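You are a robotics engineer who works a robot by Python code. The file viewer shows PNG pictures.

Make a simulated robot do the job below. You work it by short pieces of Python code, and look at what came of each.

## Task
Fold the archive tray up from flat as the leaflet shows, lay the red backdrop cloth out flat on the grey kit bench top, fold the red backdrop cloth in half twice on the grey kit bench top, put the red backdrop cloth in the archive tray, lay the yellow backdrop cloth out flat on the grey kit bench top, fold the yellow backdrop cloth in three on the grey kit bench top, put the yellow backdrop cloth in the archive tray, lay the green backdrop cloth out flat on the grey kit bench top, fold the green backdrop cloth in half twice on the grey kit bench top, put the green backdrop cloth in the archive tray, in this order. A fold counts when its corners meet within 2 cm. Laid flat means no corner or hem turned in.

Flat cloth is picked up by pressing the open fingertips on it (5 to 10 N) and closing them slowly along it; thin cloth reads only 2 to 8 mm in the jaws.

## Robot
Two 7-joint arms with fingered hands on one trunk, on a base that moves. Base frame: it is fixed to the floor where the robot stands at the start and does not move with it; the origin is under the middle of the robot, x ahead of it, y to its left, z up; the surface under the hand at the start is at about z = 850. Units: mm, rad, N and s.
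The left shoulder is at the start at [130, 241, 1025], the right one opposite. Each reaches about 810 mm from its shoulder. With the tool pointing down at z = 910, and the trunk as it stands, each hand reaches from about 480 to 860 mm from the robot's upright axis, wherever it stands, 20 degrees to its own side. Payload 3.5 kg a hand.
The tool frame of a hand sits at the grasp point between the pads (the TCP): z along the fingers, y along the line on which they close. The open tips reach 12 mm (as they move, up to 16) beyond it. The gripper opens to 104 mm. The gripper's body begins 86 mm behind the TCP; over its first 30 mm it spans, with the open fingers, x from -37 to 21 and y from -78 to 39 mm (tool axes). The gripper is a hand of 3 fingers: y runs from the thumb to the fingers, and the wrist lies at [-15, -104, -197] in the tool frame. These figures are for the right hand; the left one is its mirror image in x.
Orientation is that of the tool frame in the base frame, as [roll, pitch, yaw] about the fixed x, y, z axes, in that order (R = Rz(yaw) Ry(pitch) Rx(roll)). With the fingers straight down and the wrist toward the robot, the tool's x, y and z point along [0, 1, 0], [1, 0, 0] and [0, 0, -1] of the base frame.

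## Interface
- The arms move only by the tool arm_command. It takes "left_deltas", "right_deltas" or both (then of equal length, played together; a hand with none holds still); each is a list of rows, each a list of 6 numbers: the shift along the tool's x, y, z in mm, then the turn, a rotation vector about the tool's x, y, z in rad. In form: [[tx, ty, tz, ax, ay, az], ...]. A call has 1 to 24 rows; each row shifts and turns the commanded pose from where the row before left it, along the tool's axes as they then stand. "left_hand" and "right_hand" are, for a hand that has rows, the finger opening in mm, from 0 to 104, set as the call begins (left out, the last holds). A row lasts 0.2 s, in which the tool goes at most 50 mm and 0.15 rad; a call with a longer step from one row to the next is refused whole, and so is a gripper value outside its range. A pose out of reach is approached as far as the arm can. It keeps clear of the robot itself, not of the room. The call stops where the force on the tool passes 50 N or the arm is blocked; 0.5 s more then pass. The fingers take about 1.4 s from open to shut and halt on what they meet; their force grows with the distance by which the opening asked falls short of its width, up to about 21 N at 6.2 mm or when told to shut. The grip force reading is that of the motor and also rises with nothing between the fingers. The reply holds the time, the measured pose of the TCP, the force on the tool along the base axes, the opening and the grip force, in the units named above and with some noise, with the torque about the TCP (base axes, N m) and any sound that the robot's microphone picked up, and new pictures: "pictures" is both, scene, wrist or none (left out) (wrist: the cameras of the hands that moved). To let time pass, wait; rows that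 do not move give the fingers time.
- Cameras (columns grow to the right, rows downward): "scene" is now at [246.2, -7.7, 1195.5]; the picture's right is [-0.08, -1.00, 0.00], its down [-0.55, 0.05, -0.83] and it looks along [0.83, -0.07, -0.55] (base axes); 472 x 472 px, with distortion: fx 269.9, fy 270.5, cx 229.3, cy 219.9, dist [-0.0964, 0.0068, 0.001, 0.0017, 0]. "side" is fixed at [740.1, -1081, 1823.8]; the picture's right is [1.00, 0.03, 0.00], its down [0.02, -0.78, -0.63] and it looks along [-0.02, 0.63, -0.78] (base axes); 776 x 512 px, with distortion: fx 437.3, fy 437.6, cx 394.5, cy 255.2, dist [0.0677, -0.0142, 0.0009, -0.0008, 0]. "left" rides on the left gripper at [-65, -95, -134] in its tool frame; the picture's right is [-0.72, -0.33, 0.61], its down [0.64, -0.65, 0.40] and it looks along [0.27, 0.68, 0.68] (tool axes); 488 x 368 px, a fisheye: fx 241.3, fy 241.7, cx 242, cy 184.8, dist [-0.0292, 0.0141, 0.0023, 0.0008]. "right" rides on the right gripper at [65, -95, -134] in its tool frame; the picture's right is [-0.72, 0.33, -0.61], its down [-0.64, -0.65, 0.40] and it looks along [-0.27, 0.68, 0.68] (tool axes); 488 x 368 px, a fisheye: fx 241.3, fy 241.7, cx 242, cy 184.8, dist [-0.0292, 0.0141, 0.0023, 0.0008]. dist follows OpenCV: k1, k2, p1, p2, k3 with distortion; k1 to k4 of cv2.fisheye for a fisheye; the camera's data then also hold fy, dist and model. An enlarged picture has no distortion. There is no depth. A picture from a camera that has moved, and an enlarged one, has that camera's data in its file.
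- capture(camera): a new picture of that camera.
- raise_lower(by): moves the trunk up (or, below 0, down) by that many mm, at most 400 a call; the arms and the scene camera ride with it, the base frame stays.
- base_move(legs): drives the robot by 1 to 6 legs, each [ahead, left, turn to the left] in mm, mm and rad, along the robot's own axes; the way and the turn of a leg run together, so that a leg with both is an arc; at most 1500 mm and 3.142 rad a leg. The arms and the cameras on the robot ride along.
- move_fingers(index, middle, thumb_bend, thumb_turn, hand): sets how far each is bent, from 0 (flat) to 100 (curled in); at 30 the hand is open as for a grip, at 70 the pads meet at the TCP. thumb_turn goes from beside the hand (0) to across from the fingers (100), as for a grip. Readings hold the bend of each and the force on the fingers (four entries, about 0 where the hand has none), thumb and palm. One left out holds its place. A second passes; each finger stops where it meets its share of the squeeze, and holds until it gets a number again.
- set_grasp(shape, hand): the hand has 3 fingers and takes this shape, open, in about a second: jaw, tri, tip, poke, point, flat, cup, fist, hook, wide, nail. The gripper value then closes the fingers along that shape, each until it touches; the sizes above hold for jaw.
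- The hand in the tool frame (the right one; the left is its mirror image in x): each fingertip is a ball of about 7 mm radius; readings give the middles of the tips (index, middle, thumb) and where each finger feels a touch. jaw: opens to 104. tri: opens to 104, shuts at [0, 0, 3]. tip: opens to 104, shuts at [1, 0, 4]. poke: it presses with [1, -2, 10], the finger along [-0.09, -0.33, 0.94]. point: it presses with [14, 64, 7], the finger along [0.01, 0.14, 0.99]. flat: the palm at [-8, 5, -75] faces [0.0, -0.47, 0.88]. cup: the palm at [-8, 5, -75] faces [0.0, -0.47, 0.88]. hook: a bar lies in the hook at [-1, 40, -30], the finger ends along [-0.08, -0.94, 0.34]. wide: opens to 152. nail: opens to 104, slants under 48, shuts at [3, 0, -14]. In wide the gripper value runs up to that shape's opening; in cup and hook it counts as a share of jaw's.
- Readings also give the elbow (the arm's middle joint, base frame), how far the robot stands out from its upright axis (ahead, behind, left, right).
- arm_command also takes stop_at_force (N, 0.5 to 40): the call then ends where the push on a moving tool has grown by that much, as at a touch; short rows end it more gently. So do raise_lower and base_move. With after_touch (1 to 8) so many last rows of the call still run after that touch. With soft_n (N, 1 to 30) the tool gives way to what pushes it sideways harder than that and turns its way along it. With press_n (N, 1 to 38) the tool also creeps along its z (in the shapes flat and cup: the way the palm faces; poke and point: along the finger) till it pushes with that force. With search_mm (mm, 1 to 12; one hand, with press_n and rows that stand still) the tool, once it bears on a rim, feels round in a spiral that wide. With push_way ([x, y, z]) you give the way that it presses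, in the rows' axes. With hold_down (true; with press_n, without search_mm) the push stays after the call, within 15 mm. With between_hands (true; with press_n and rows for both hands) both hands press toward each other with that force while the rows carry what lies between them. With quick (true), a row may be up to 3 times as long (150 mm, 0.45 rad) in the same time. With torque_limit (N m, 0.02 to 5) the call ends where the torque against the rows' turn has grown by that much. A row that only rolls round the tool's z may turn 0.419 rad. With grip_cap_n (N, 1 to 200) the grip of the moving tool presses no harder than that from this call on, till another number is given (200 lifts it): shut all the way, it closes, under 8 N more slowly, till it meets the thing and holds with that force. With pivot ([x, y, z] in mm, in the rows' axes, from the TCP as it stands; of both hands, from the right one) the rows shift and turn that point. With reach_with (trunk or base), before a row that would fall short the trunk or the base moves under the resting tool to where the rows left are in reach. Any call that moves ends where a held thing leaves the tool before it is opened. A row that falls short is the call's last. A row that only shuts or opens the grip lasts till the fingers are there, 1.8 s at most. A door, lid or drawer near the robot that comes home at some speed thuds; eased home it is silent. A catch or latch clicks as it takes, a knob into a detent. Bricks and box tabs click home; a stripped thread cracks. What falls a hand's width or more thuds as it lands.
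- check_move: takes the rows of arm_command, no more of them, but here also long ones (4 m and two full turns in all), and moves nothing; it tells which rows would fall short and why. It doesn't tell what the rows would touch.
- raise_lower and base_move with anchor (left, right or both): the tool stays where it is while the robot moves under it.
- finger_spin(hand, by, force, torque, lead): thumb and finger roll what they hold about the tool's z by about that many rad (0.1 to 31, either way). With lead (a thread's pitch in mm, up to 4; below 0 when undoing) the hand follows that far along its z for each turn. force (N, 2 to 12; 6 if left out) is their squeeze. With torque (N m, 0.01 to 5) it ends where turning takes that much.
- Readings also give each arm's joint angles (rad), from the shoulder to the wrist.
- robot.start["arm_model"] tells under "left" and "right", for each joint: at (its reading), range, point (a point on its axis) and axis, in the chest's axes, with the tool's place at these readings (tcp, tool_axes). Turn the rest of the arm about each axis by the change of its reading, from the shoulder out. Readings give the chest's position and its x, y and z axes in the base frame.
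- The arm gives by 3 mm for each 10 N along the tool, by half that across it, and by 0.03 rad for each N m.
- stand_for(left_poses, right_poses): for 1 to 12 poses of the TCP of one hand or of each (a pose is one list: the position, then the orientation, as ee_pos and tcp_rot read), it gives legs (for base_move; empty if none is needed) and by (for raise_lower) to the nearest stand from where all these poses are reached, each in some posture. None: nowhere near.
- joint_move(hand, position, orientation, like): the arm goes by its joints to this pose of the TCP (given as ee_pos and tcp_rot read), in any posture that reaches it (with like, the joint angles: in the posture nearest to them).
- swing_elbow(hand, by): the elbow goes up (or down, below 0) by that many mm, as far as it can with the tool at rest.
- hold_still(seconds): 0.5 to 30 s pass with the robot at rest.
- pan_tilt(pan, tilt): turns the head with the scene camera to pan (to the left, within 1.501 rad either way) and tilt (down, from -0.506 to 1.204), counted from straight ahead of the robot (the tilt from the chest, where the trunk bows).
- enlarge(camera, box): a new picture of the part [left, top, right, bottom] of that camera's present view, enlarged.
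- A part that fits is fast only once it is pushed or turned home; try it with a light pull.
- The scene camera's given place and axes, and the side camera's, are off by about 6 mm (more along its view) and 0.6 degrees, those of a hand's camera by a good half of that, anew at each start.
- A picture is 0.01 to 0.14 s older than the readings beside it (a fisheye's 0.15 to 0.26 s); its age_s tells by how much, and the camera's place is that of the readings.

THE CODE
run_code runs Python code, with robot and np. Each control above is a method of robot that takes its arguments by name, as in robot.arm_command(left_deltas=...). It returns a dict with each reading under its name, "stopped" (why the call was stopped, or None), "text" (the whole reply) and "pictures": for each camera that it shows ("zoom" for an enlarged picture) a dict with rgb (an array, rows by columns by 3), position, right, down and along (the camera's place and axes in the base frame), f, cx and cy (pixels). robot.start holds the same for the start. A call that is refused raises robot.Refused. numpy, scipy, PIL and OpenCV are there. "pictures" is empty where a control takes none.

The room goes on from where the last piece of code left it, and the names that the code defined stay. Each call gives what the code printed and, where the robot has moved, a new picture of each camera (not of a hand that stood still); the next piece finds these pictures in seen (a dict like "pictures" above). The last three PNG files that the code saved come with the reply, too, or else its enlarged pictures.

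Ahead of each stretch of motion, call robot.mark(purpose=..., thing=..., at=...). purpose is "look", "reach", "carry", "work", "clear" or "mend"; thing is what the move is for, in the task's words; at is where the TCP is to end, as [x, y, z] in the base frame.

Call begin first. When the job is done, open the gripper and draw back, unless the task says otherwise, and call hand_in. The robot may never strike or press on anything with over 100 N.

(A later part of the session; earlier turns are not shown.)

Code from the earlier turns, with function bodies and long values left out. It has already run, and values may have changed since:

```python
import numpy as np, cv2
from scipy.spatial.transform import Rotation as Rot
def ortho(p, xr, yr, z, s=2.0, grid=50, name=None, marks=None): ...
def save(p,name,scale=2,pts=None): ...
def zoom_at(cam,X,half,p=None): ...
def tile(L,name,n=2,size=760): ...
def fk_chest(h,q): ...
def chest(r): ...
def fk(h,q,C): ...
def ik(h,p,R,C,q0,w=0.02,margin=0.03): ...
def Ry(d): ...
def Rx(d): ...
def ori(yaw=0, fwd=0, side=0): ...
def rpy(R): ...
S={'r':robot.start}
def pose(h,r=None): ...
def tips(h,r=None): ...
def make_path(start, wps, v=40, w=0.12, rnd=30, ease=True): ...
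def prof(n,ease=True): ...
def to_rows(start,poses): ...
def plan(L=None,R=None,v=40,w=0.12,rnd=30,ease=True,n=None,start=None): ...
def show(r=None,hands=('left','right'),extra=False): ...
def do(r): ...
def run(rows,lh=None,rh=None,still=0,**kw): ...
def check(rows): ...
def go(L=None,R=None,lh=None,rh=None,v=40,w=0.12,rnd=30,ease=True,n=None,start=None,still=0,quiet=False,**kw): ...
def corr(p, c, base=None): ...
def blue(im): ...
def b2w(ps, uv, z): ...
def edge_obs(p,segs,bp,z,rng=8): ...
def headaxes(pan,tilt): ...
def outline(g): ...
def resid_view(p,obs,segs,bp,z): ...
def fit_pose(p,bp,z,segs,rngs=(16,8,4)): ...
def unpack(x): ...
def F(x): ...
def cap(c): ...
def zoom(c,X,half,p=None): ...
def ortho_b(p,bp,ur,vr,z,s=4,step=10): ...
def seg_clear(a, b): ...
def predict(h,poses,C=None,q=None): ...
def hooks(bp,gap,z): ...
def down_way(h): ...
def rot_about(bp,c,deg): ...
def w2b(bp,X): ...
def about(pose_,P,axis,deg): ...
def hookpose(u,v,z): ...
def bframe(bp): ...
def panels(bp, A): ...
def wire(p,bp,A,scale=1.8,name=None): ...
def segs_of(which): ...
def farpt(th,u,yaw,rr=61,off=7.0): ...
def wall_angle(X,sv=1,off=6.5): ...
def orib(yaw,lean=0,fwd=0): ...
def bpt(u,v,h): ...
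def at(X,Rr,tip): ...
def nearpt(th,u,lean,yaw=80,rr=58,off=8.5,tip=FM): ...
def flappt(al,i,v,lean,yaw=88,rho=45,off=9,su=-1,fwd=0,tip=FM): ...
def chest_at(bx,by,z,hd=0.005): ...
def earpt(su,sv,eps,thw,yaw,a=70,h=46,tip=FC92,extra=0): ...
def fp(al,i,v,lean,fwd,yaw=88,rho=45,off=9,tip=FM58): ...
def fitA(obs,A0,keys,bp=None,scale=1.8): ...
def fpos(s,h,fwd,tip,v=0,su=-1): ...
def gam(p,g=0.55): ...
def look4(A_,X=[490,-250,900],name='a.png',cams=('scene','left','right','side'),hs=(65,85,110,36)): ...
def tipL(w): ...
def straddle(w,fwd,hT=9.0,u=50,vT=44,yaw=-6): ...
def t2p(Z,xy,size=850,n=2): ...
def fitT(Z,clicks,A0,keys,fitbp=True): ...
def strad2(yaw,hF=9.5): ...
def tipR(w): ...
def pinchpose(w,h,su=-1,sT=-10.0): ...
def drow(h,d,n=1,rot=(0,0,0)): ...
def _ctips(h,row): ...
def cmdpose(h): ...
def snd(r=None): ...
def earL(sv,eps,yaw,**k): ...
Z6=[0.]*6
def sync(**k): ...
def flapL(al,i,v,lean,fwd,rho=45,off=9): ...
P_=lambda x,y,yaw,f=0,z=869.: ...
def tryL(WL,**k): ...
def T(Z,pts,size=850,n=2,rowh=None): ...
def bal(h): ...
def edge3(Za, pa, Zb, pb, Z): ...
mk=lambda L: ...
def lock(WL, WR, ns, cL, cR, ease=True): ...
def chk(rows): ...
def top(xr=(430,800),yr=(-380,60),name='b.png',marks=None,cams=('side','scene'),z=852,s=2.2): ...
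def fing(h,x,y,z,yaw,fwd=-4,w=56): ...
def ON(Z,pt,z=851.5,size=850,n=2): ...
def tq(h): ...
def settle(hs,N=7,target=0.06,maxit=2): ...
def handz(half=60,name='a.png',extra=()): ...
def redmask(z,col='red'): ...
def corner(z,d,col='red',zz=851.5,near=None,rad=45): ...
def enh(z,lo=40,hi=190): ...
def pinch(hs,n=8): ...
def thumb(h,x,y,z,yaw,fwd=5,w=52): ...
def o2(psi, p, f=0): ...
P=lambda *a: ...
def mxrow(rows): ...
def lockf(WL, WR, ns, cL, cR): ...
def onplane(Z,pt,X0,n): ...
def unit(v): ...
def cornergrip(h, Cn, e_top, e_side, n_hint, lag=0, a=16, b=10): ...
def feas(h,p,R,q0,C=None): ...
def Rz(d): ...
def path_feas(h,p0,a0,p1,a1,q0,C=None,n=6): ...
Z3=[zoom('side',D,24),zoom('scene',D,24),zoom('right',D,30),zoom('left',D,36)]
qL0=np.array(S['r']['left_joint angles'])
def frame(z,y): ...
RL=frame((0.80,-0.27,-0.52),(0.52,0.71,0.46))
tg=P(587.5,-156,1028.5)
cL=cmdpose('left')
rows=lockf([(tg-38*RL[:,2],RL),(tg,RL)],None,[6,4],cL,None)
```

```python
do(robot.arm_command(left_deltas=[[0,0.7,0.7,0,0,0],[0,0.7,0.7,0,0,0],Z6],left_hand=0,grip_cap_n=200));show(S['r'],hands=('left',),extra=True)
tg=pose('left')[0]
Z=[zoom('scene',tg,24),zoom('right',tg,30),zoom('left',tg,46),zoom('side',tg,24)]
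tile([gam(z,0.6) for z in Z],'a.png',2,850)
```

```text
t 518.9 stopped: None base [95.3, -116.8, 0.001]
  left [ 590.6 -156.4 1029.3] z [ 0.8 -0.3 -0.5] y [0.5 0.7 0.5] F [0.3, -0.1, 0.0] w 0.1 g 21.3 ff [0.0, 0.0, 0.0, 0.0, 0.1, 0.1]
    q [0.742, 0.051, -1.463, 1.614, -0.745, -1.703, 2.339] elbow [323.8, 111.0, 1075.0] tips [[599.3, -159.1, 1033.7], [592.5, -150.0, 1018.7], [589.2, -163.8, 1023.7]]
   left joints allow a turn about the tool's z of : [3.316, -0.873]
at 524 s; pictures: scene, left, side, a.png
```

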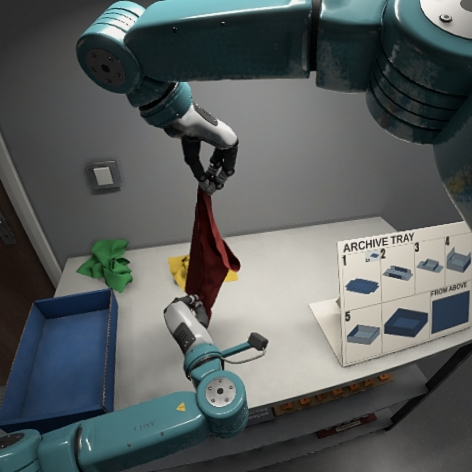

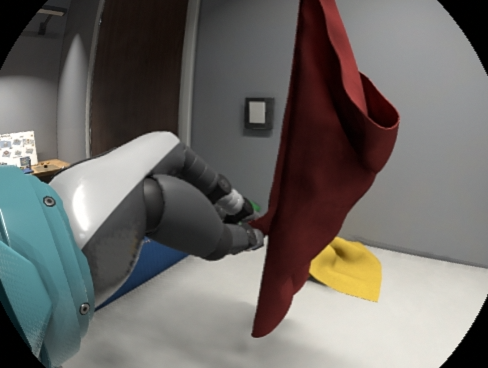

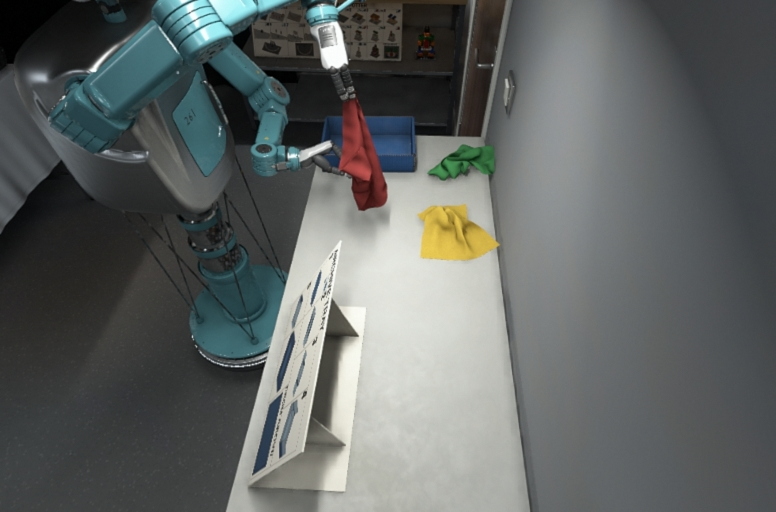

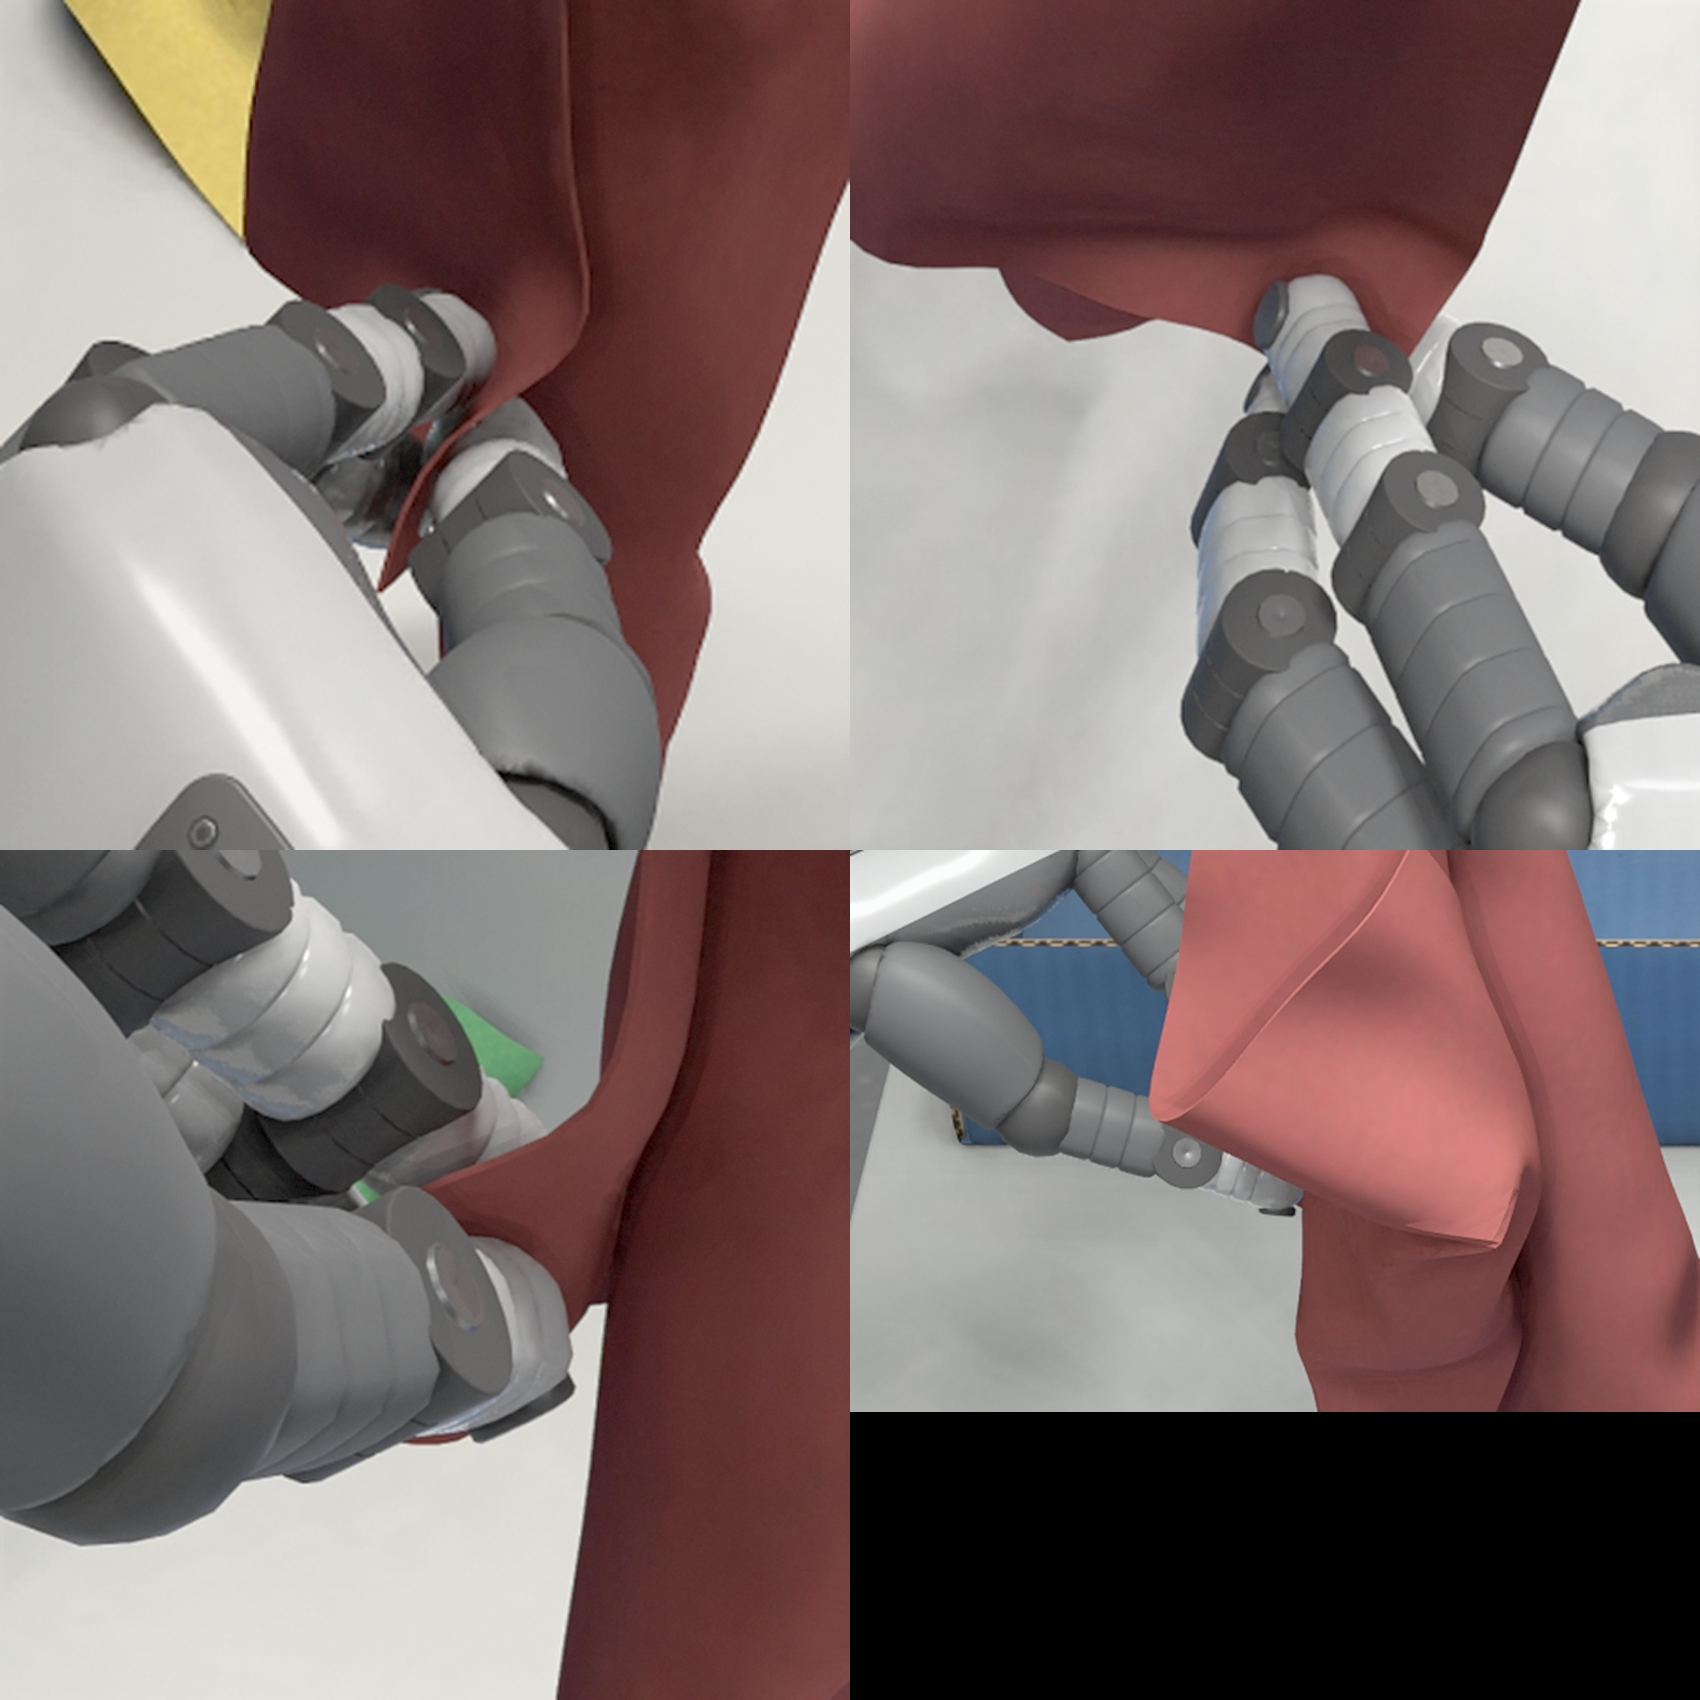

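```python
from scipy.spatial.transform import Slerp
cL,cR=cmdpose('left'),cmdpose('right')
def spread(cL,cR,eL,eR,n=4,dips=None):
    # waypoints that swing the held edge from its present line to the final one, never stretching it
    d0=cL[0]-cR[0];d1=eL[0]-eR[0];L0,L1=np.linalg.norm(d0),np.linalg.norm(d1)
    ax=np.cross(d0,d1);an=np.arctan2(np.linalg.norm(ax),d0@d1);ax=unit(ax)
    sL=Slerp([0,1],Rot.from_matrix([cL[1],eL[1]]));sR=Slerp([0,1],Rot.from_matrix([cR[1],eR[1]]))
    WL=[];WR=[]
    for s in np.linspace(0,1,n+1)[1:]:
        d=Rot.from_rotvec(ax*an*s).apply(unit(d0))*(L0+(L1-L0)*s**3-(dips or 0)*np.sin(np.pi*s))
        m=(cL[0]+cR[0])/2*(1-s)+(eL[0]+eR[0])/2*s
        WL.append((m+d/2,sL(s).as_matrix()));WR.append((m-d/2,sR(s).as_matrix()))
    return WL,WR
WL,WR=spread(cL,cR,(P(590,-33,1235),o2(0,0,10)),(P(590,-305,1235),o2(0,0,10)),4,dips=12)
predict('left',WL);predict('right',WR)
rows=lockf(WL,WR,[4,4,4,5],cL,cR)
if chk(rows):
    robot.mark(purpose='work',thing='red backdrop cloth',at=[590,-33,1235])
    run(rows,still=6);show(S['r'],extra=True)
    X=P(600,-170,1080)
    Z=[zoom('scene',X,125),zoom('side',X,85),zoom('left',pose('left')[0],50),zoom('right',pose('right')[0],50)]
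    tile([gam(z,0.65) for z in Z],'a.png',2,850)
```

```text
left [ 588.5 -113.1 1066.8] err 0.0 0.0 q [0.86, 0.25, -1.4, 1.96, -0.46, -1.72, 2.01] elbow [ 353.5  171.  1106.8] wrist [ 379.7 -104.6 1146.6] leaflet 362
left [ 588.3  -77.8 1115. ] err 0.0 0.0 q [1.01, 0.38, -1.26, 2.15, -0.08, -1.76, 1.71] elbow [ 376.9  209.2 1150.5] wrist [ 397.5  -58.2 1230. ] leaflet 398
left [ 588.8  -50.5 1171. ] err 0.0 0.0 q [1.19, 0.43, -1.08, 2.16, 0.34, -1.83, 1.41] elbow [ 398.7  224.4 1202. ] wrist [ 422.5  -28.6 1319. ] leaflet 429
left [ 590.  -33. 1235.] err 0.0 0.0 q [1.39, 0.39, -0.95, 2.01, 0.69, -1.93, 1.12] elbow [ 419.   215.2 1260. ] wrist [ 452.9  -17.8 1411.1] leaflet 459
right [ 607.5 -234.7 1285.9] err 0.0 0.0 q [2.33, 0.22, -1.98, 1.53, 1.65, -1.73, 2.27] elbow [ 374.  -398.  1496.7] wrist [ 516.2 -157.9 1475.1] leaflet 295
right [ 602.3 -266.7 1276.8] err 0.0 0.0 q [2.37, 0.43, -1.99, 1.81, 1.48, -1.56, 2.03] elbow [ 356.2 -459.8 1495.3] wrist [ 484.7 -213.8 1459.6] leaflet 264
right [ 596.5 -290.8 1259.8] err 0.0 0.0 q [2.38, 0.63, -2.03, 2.01, 1.31, -1.36, 1.75] elbow [ 335.8 -516.1 1478.3] wrist [ 462.8 -270.  1438. ] leaflet 235
right [ 590. -305. 1235.] err 0.0 0.0 q [2.36, 0.81, -2.08, 2.12, 1.19, -1.13, 1.42] elbow [ 315.6 -560.8 1450.9] wrist [ 452.9 -320.2 1411.1] leaflet 210
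17 rows [(np.float64(16.1), np.float64(0.071)), (np.float64(10.8), np.float64(0.096))] every row is in reach
left fingertips at the last pose, as now bent (base frame): [[595.0, -40.0, 1230.0], [591.0, -23.0, 1231.0], [583.0, -33.0, 1229.0]]
right fingertips at the last pose, as now bent (base frame): [[594.0, -297.0, 1232.0], [595.0, -313.0, 1230.0], [589.0, -305.0, 1233.0]]
t 537.2 stopped: None base [95.3, -116.8, 0.001]
  left [ 589.6  -31.8 1236.3] z [ 0.2 -0.  -1. ] y [1.  0.  0.2] F [0.1, -0.8, 1.3] w 0.1 g 20.7 ff [0.1, 0.0, 0.1, 0.0, 0.0, 0.0]
    q [1.447, 0.417, -1.005, 2.0, 0.735, -1.894, 1.166] elbow [416.5, 223.7, 1272.2] tips [[593.6, -38.3, 1232.7], [590.6, -21.1, 1232.4], [582.7, -33.3, 1231.4]]
  right [ 588.9 -305.1 1236.3] z [ 0.2  0.  -1. ] y [ 1.  -0.   0.2] F [0.4, 0.1, 0.0] w 0.1 g 21.0 ff [0.0, 0.0, 0.0, 0.0, 0.0, 0.1]
    q [2.344, 0.817, -2.054, 2.121, 1.19, -1.15, 1.412] elbow [315.5, -555.9, 1450.2] tips [[592.6, -298.2, 1232.8], [593.2, -313.0, 1231.1], [588.4, -305.3, 1234.3]]
   left_mean force : [-0.02, -0.19, -0.03]
   right_mean force : [0.02, 0.17, -0.21]
   left joints allow a turn about the tool's z of : [3.665, -2.269]
   right joints allow a turn about the tool's z of : [2.443, -3.665]
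at 542 s; pictures: scene, right, left, side, a.png
```

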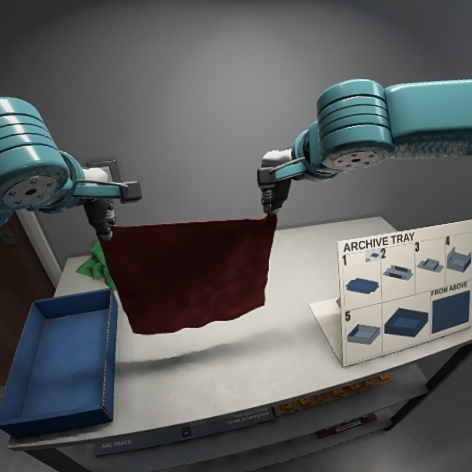

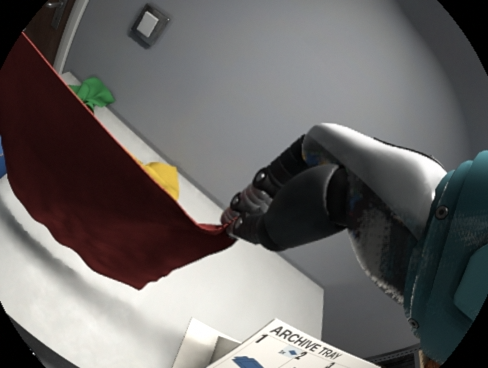

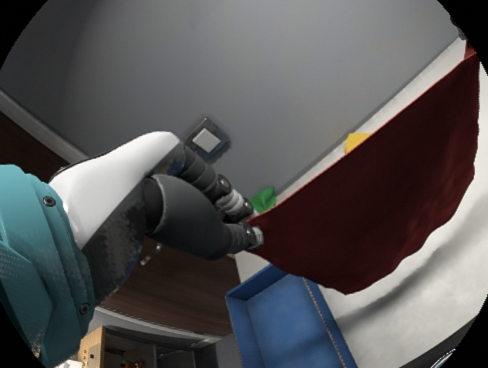

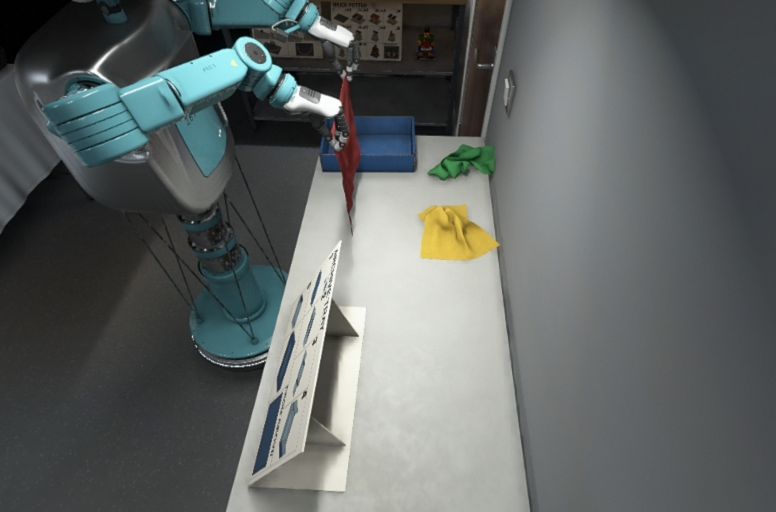

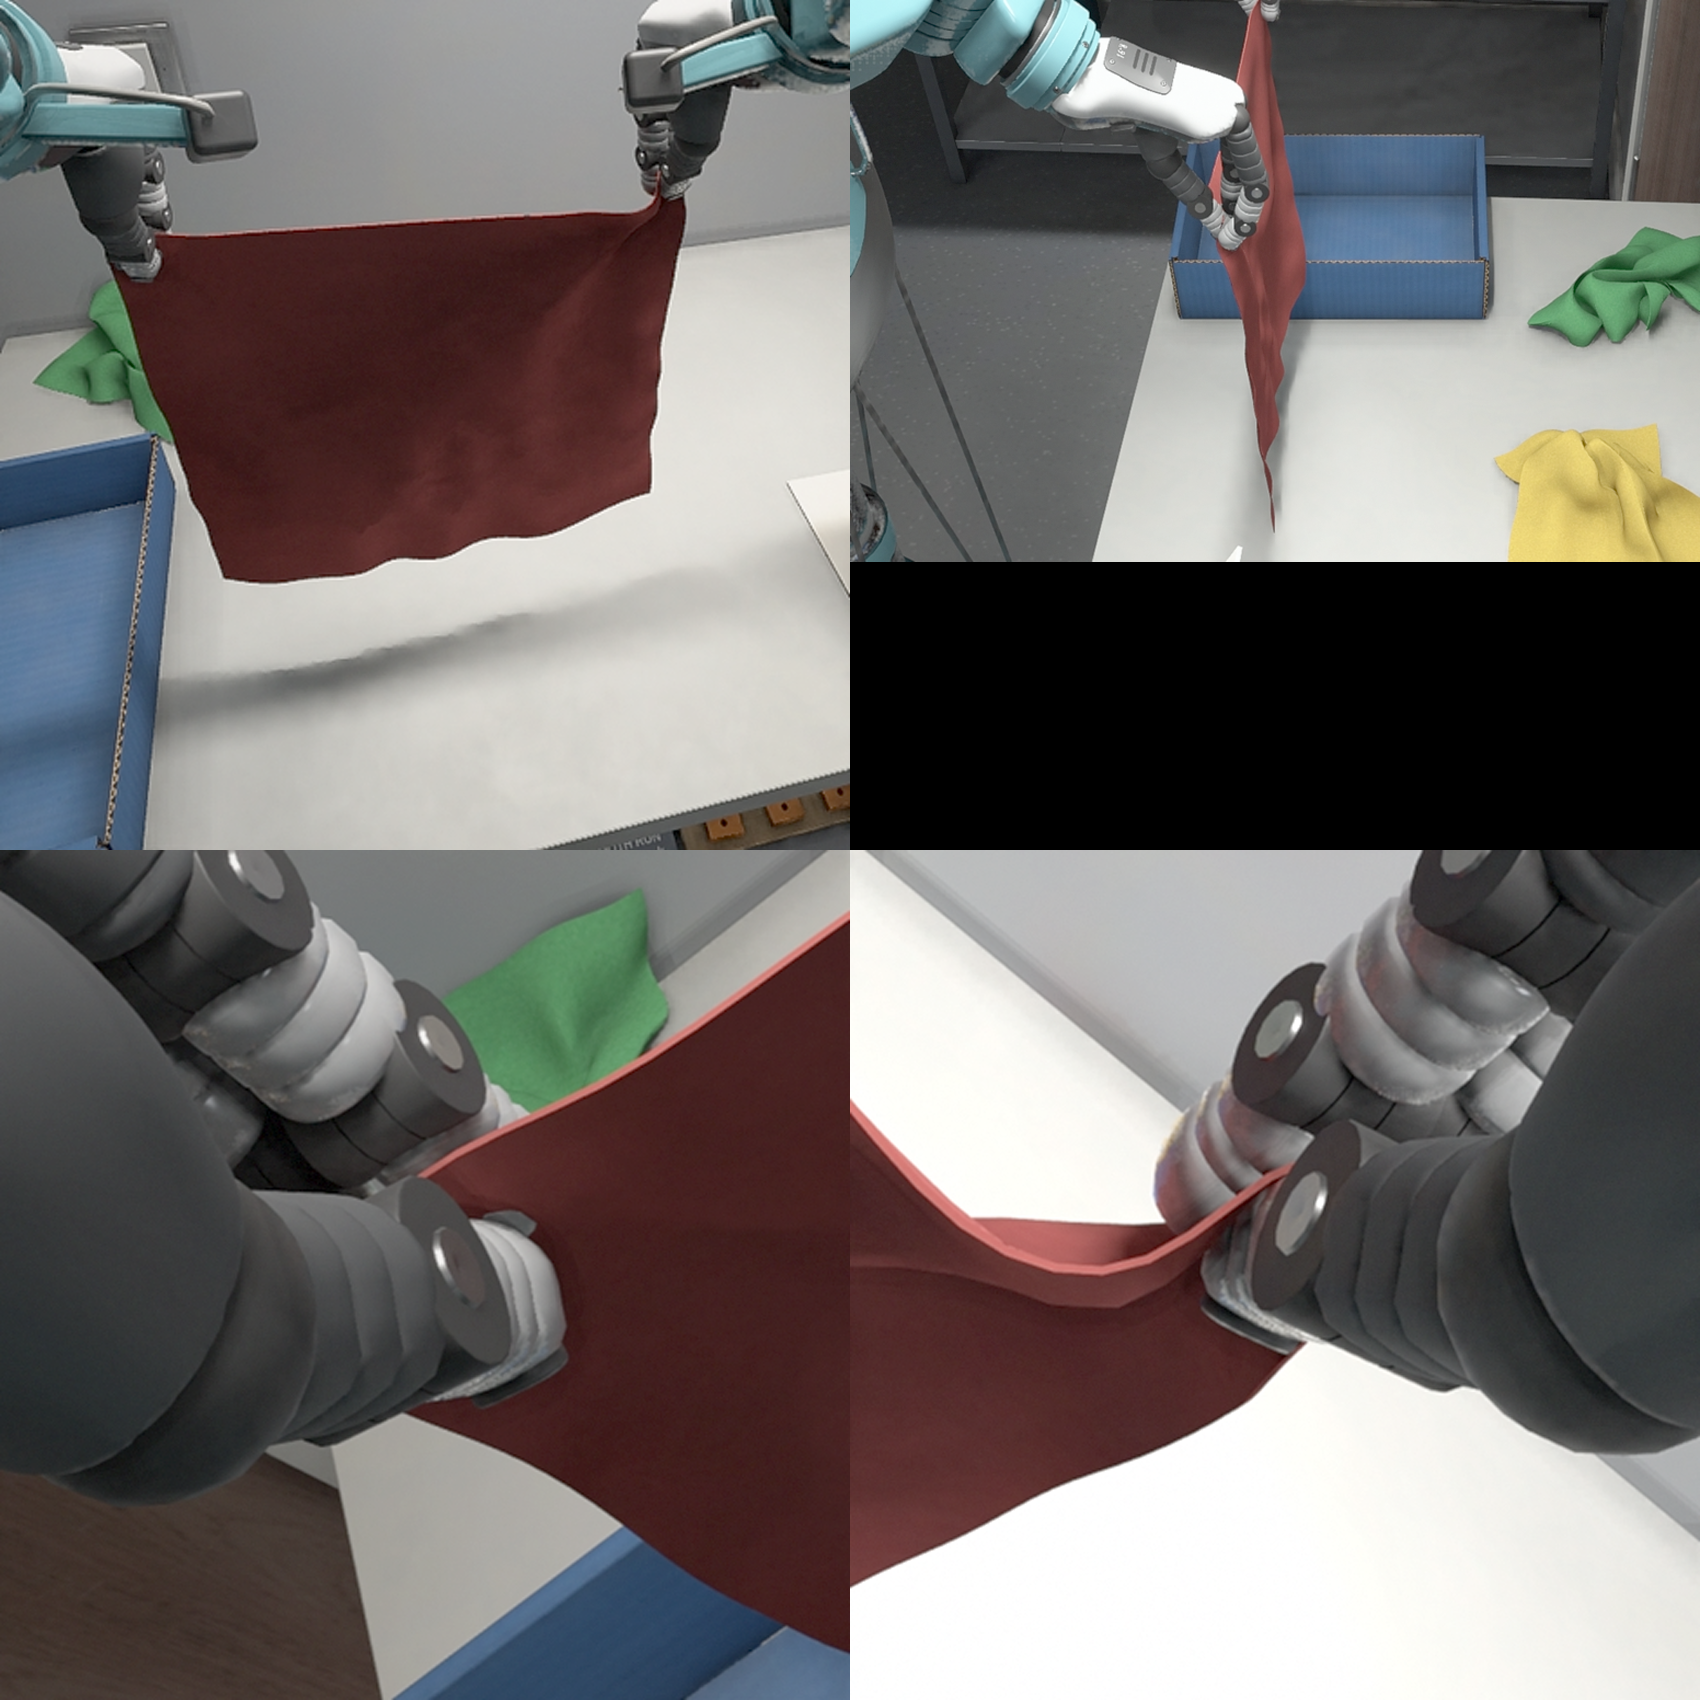

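```python
def intool(h,Z,pts,y0=0):
    p,Rr=pose(h)
    for pt in pts:
        X=onplane(Z,pt,p+y0*Rr[:,1],Rr[:,1]);print(h,pt,np.round(Rr.T@(X-p),1))
intool('right',Z,[(1285,1168),(1220,1215),(1140,1262),(1080,1272),(1303,1345),(1250,1398),(1150,1450),(1000,1515),(860,1580)])
intool('left',Z,[(420,1177),(530,1115),(680,1035),(840,922),(405,1413),(550,1470),(700,1580)])
Zb=[zoom('scene',P(590,-170,955),80),zoom('side',P(590,-170,955),60),zoom('left',P(590,-170,955),140),zoom('right',P(590,-170,955),140)]
tile([gam(z,0.65) for z in Zb],'a.png',2,850)
```

```text
right (1285, 1168) [  8.2   0.  -10.1]
right (1220, 1215) [ 7.  -0.   1.3]
right (1140, 1262) [ 6.5 -0.  15.4]
right (1080, 1272) [ 8.6  0.  23.4]
right (1303, 1345) [-10.   -0.    9.6]
right (1250, 1398) [-13.6   0.   22.9]
right (1150, 1450) [-15.2  -0.   43.7]
right (1000, 1515) [-16.1   0.   78.5]
right (860, 1580) [-17.8  -0.  120.4]
left (420, 1177) [-6.7  0.  -9.5]
left (530, 1115) [-17.5  -0.   -6.3]
left (680, 1035) [-31.7   0.   -1.5]
left (840, 922) [-48.5   0.    0.5]
left (405, 1413) [19.5  0.  19.5]
left (550, 1470) [20.3 -0.  47.5]
left (700, 1580) [29.7  0.  95.7]
at 542 s; pictures: a.png
```

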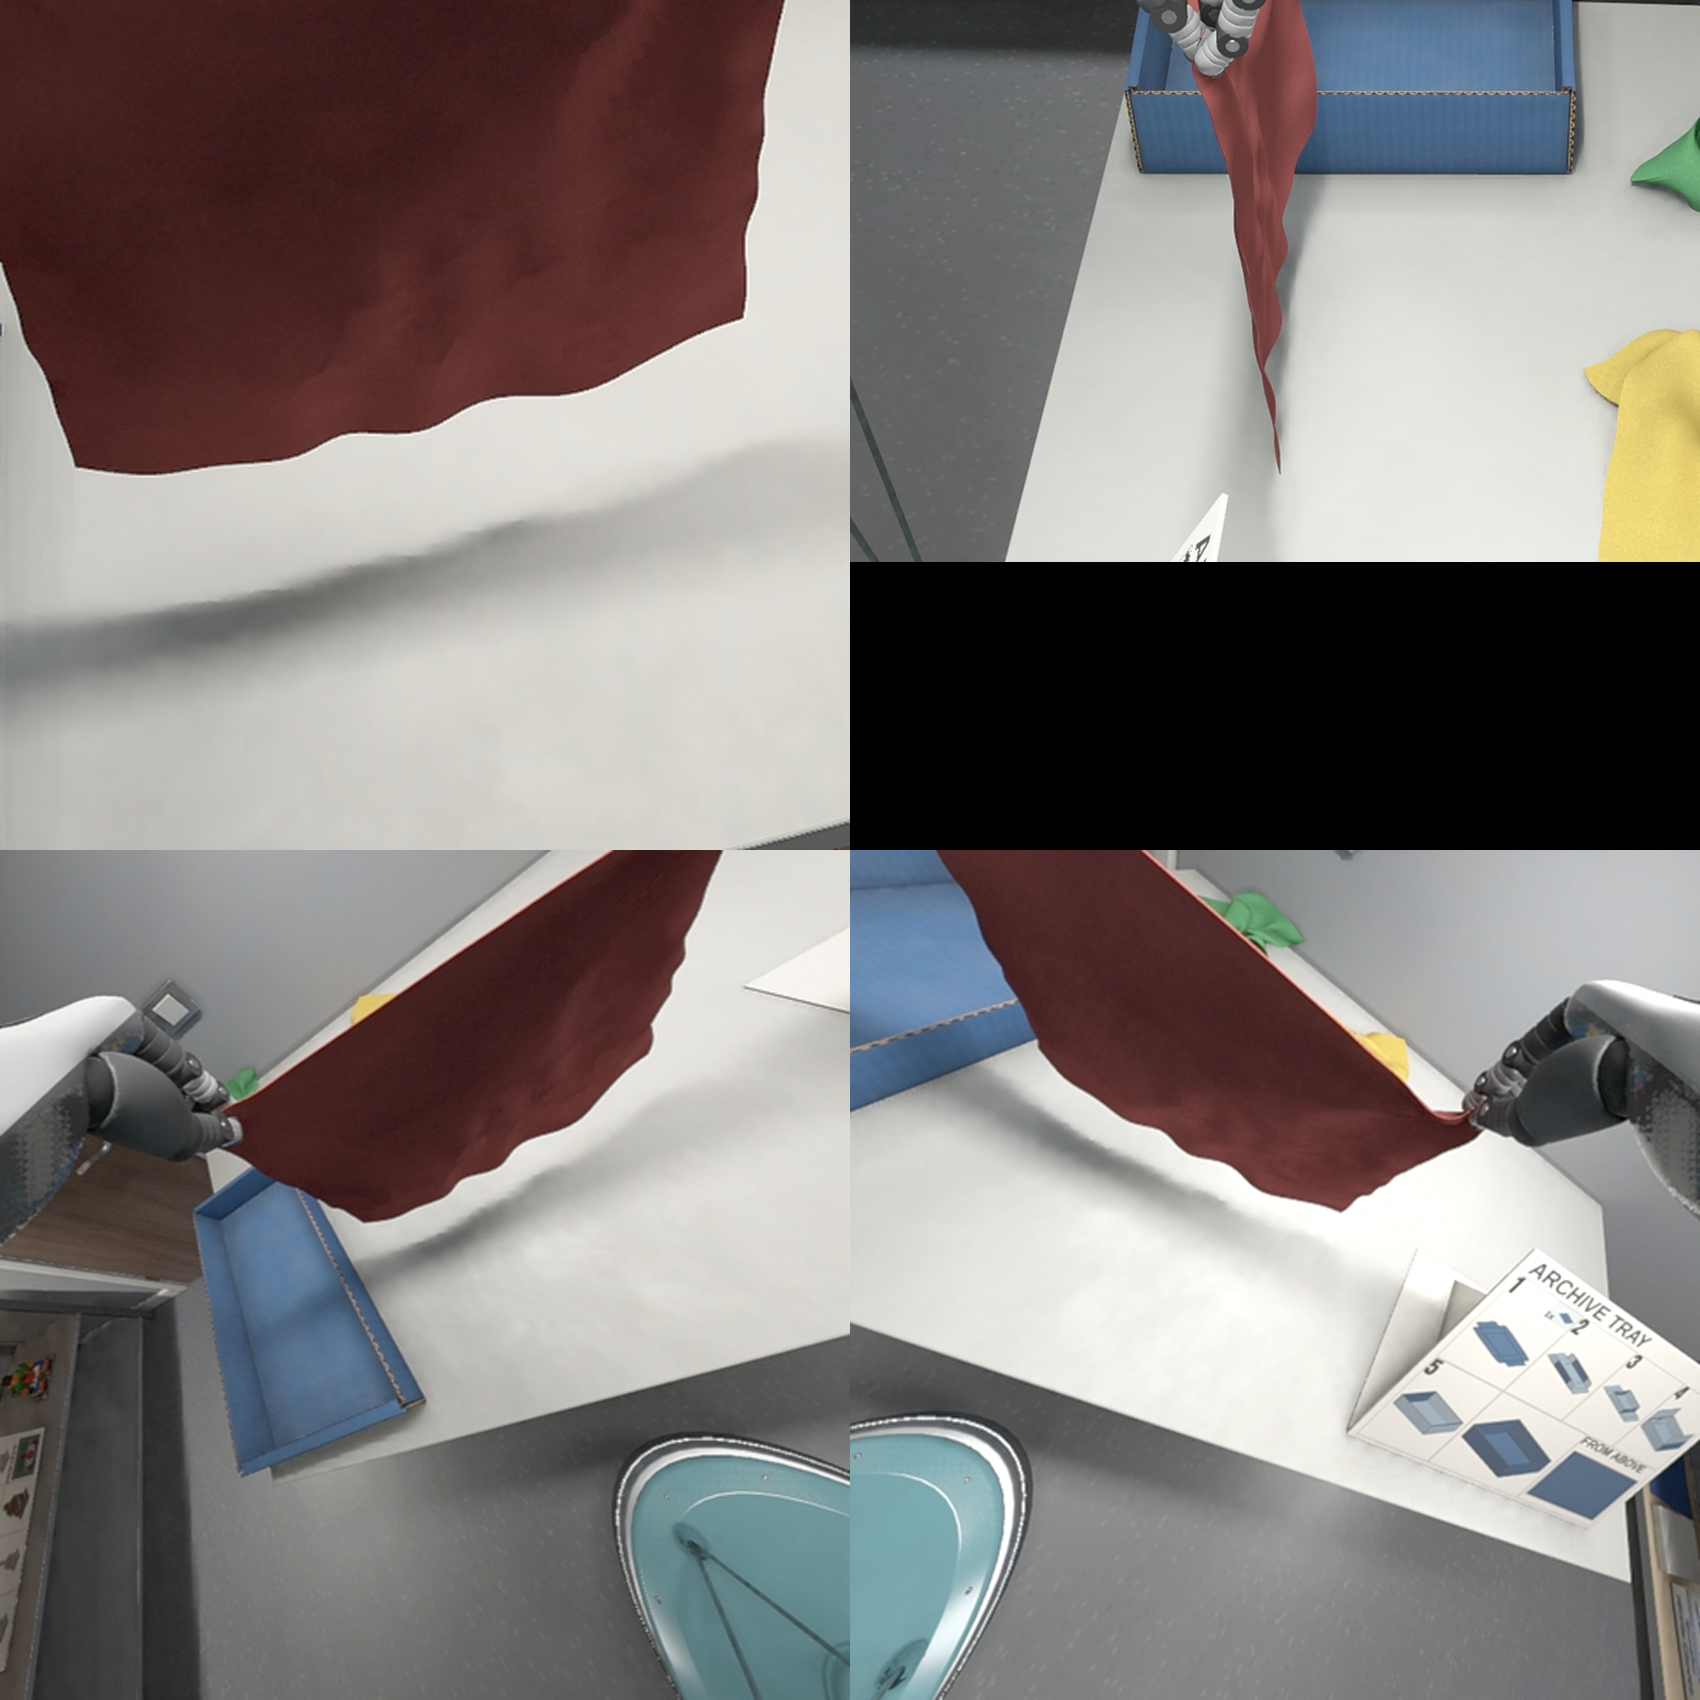

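```python
CL=T(Zb,[(76,466),(366,1222),(1040,1048)])
CR=T(Zb,[(744,318),(1280,474),(650,1048),(1341,1212)])
print(np.linalg.norm(CL-CR))
pr=pose('right')[0];pl=pose('left')[0]
Z=[zoom('scene',pr+P(0,15,-10),26),zoom('left',pr+P(0,15,-10),30),zoom('right',pr+P(0,15,-10),60),zoom('side',pr,20)]
tile([gam(z,0.6) for z in Z],'a.png',2,850)
```

```text
[603.7 -13.5 948. ] [1.  1.6 1.8] [[671.0, 9.8], [634.5, 5.2], [637.4, 42.4]]
[ 607.3 -321.1  951.1] [2.5 0.7 2.4 0.8] [[675.8, -353.7], [591.3, -234.2], [643.9, -378.8], [642.1, -340.9]]
307.5852106337501
at 542 s; pictures: a.png
```

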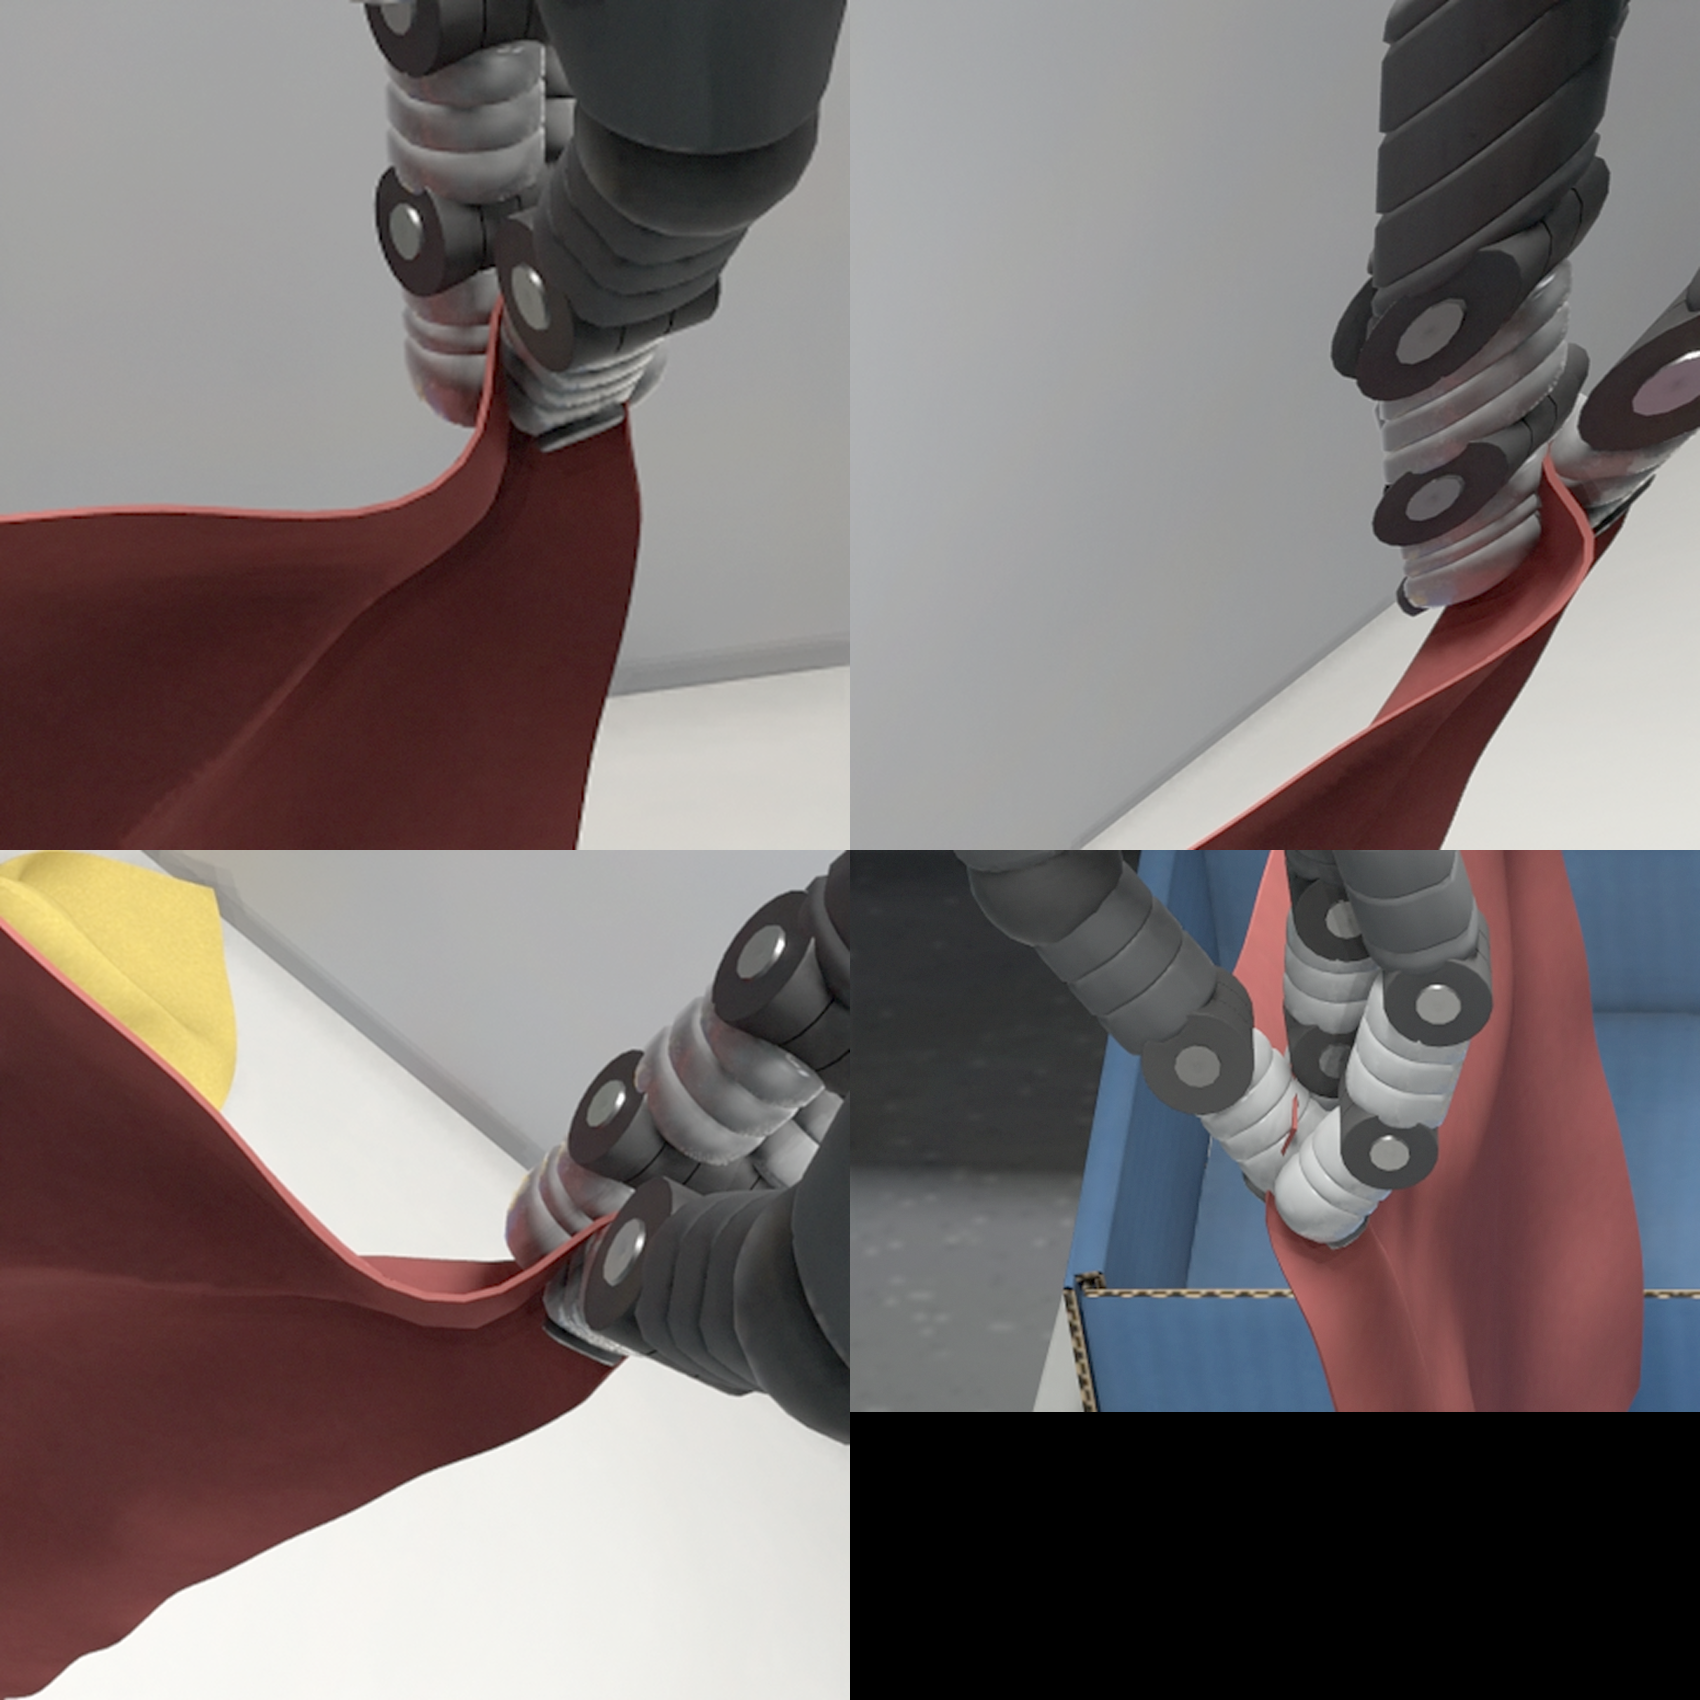

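```python
def o3(yaw,fwd,p=0): return ori(yaw,fwd)@Rot.from_rotvec([0,np.radians(p),0]).as_matrix()
print(np.round(o3(0,0,35),2),np.round(o2(0,35),2))
def lst(p,R): return [float(v) for v in p]+[float(v) for v in Rot.from_matrix(R).as_euler('xyz')]
r=robot.stand_for(left_poses=[lst((455,-33,866),o3(0,58)),lst((590,-33,1000),o3(0,10)),lst((440,-33,1140),o3(0,10))],right_poses=[lst((448,-313,866),o3(0,58,30)),lst((590,-313,1000),o3(0,10,30)),lst((440,-313,1140),o3(0,10,30))]);print(r['text'])
```

```text
[[ 0.   1.   0. ]
 [ 0.8  0.   0.6]
 [ 0.6  0.  -0.8]] [[ 0.   1.   0. ]
 [ 0.8  0.   0.6]
 [ 0.6  0.  -0.8]]
legs: [[-75.0, 0.0, 0.0]]
by: -100.0
at 542 s; pictures: scene, side
```

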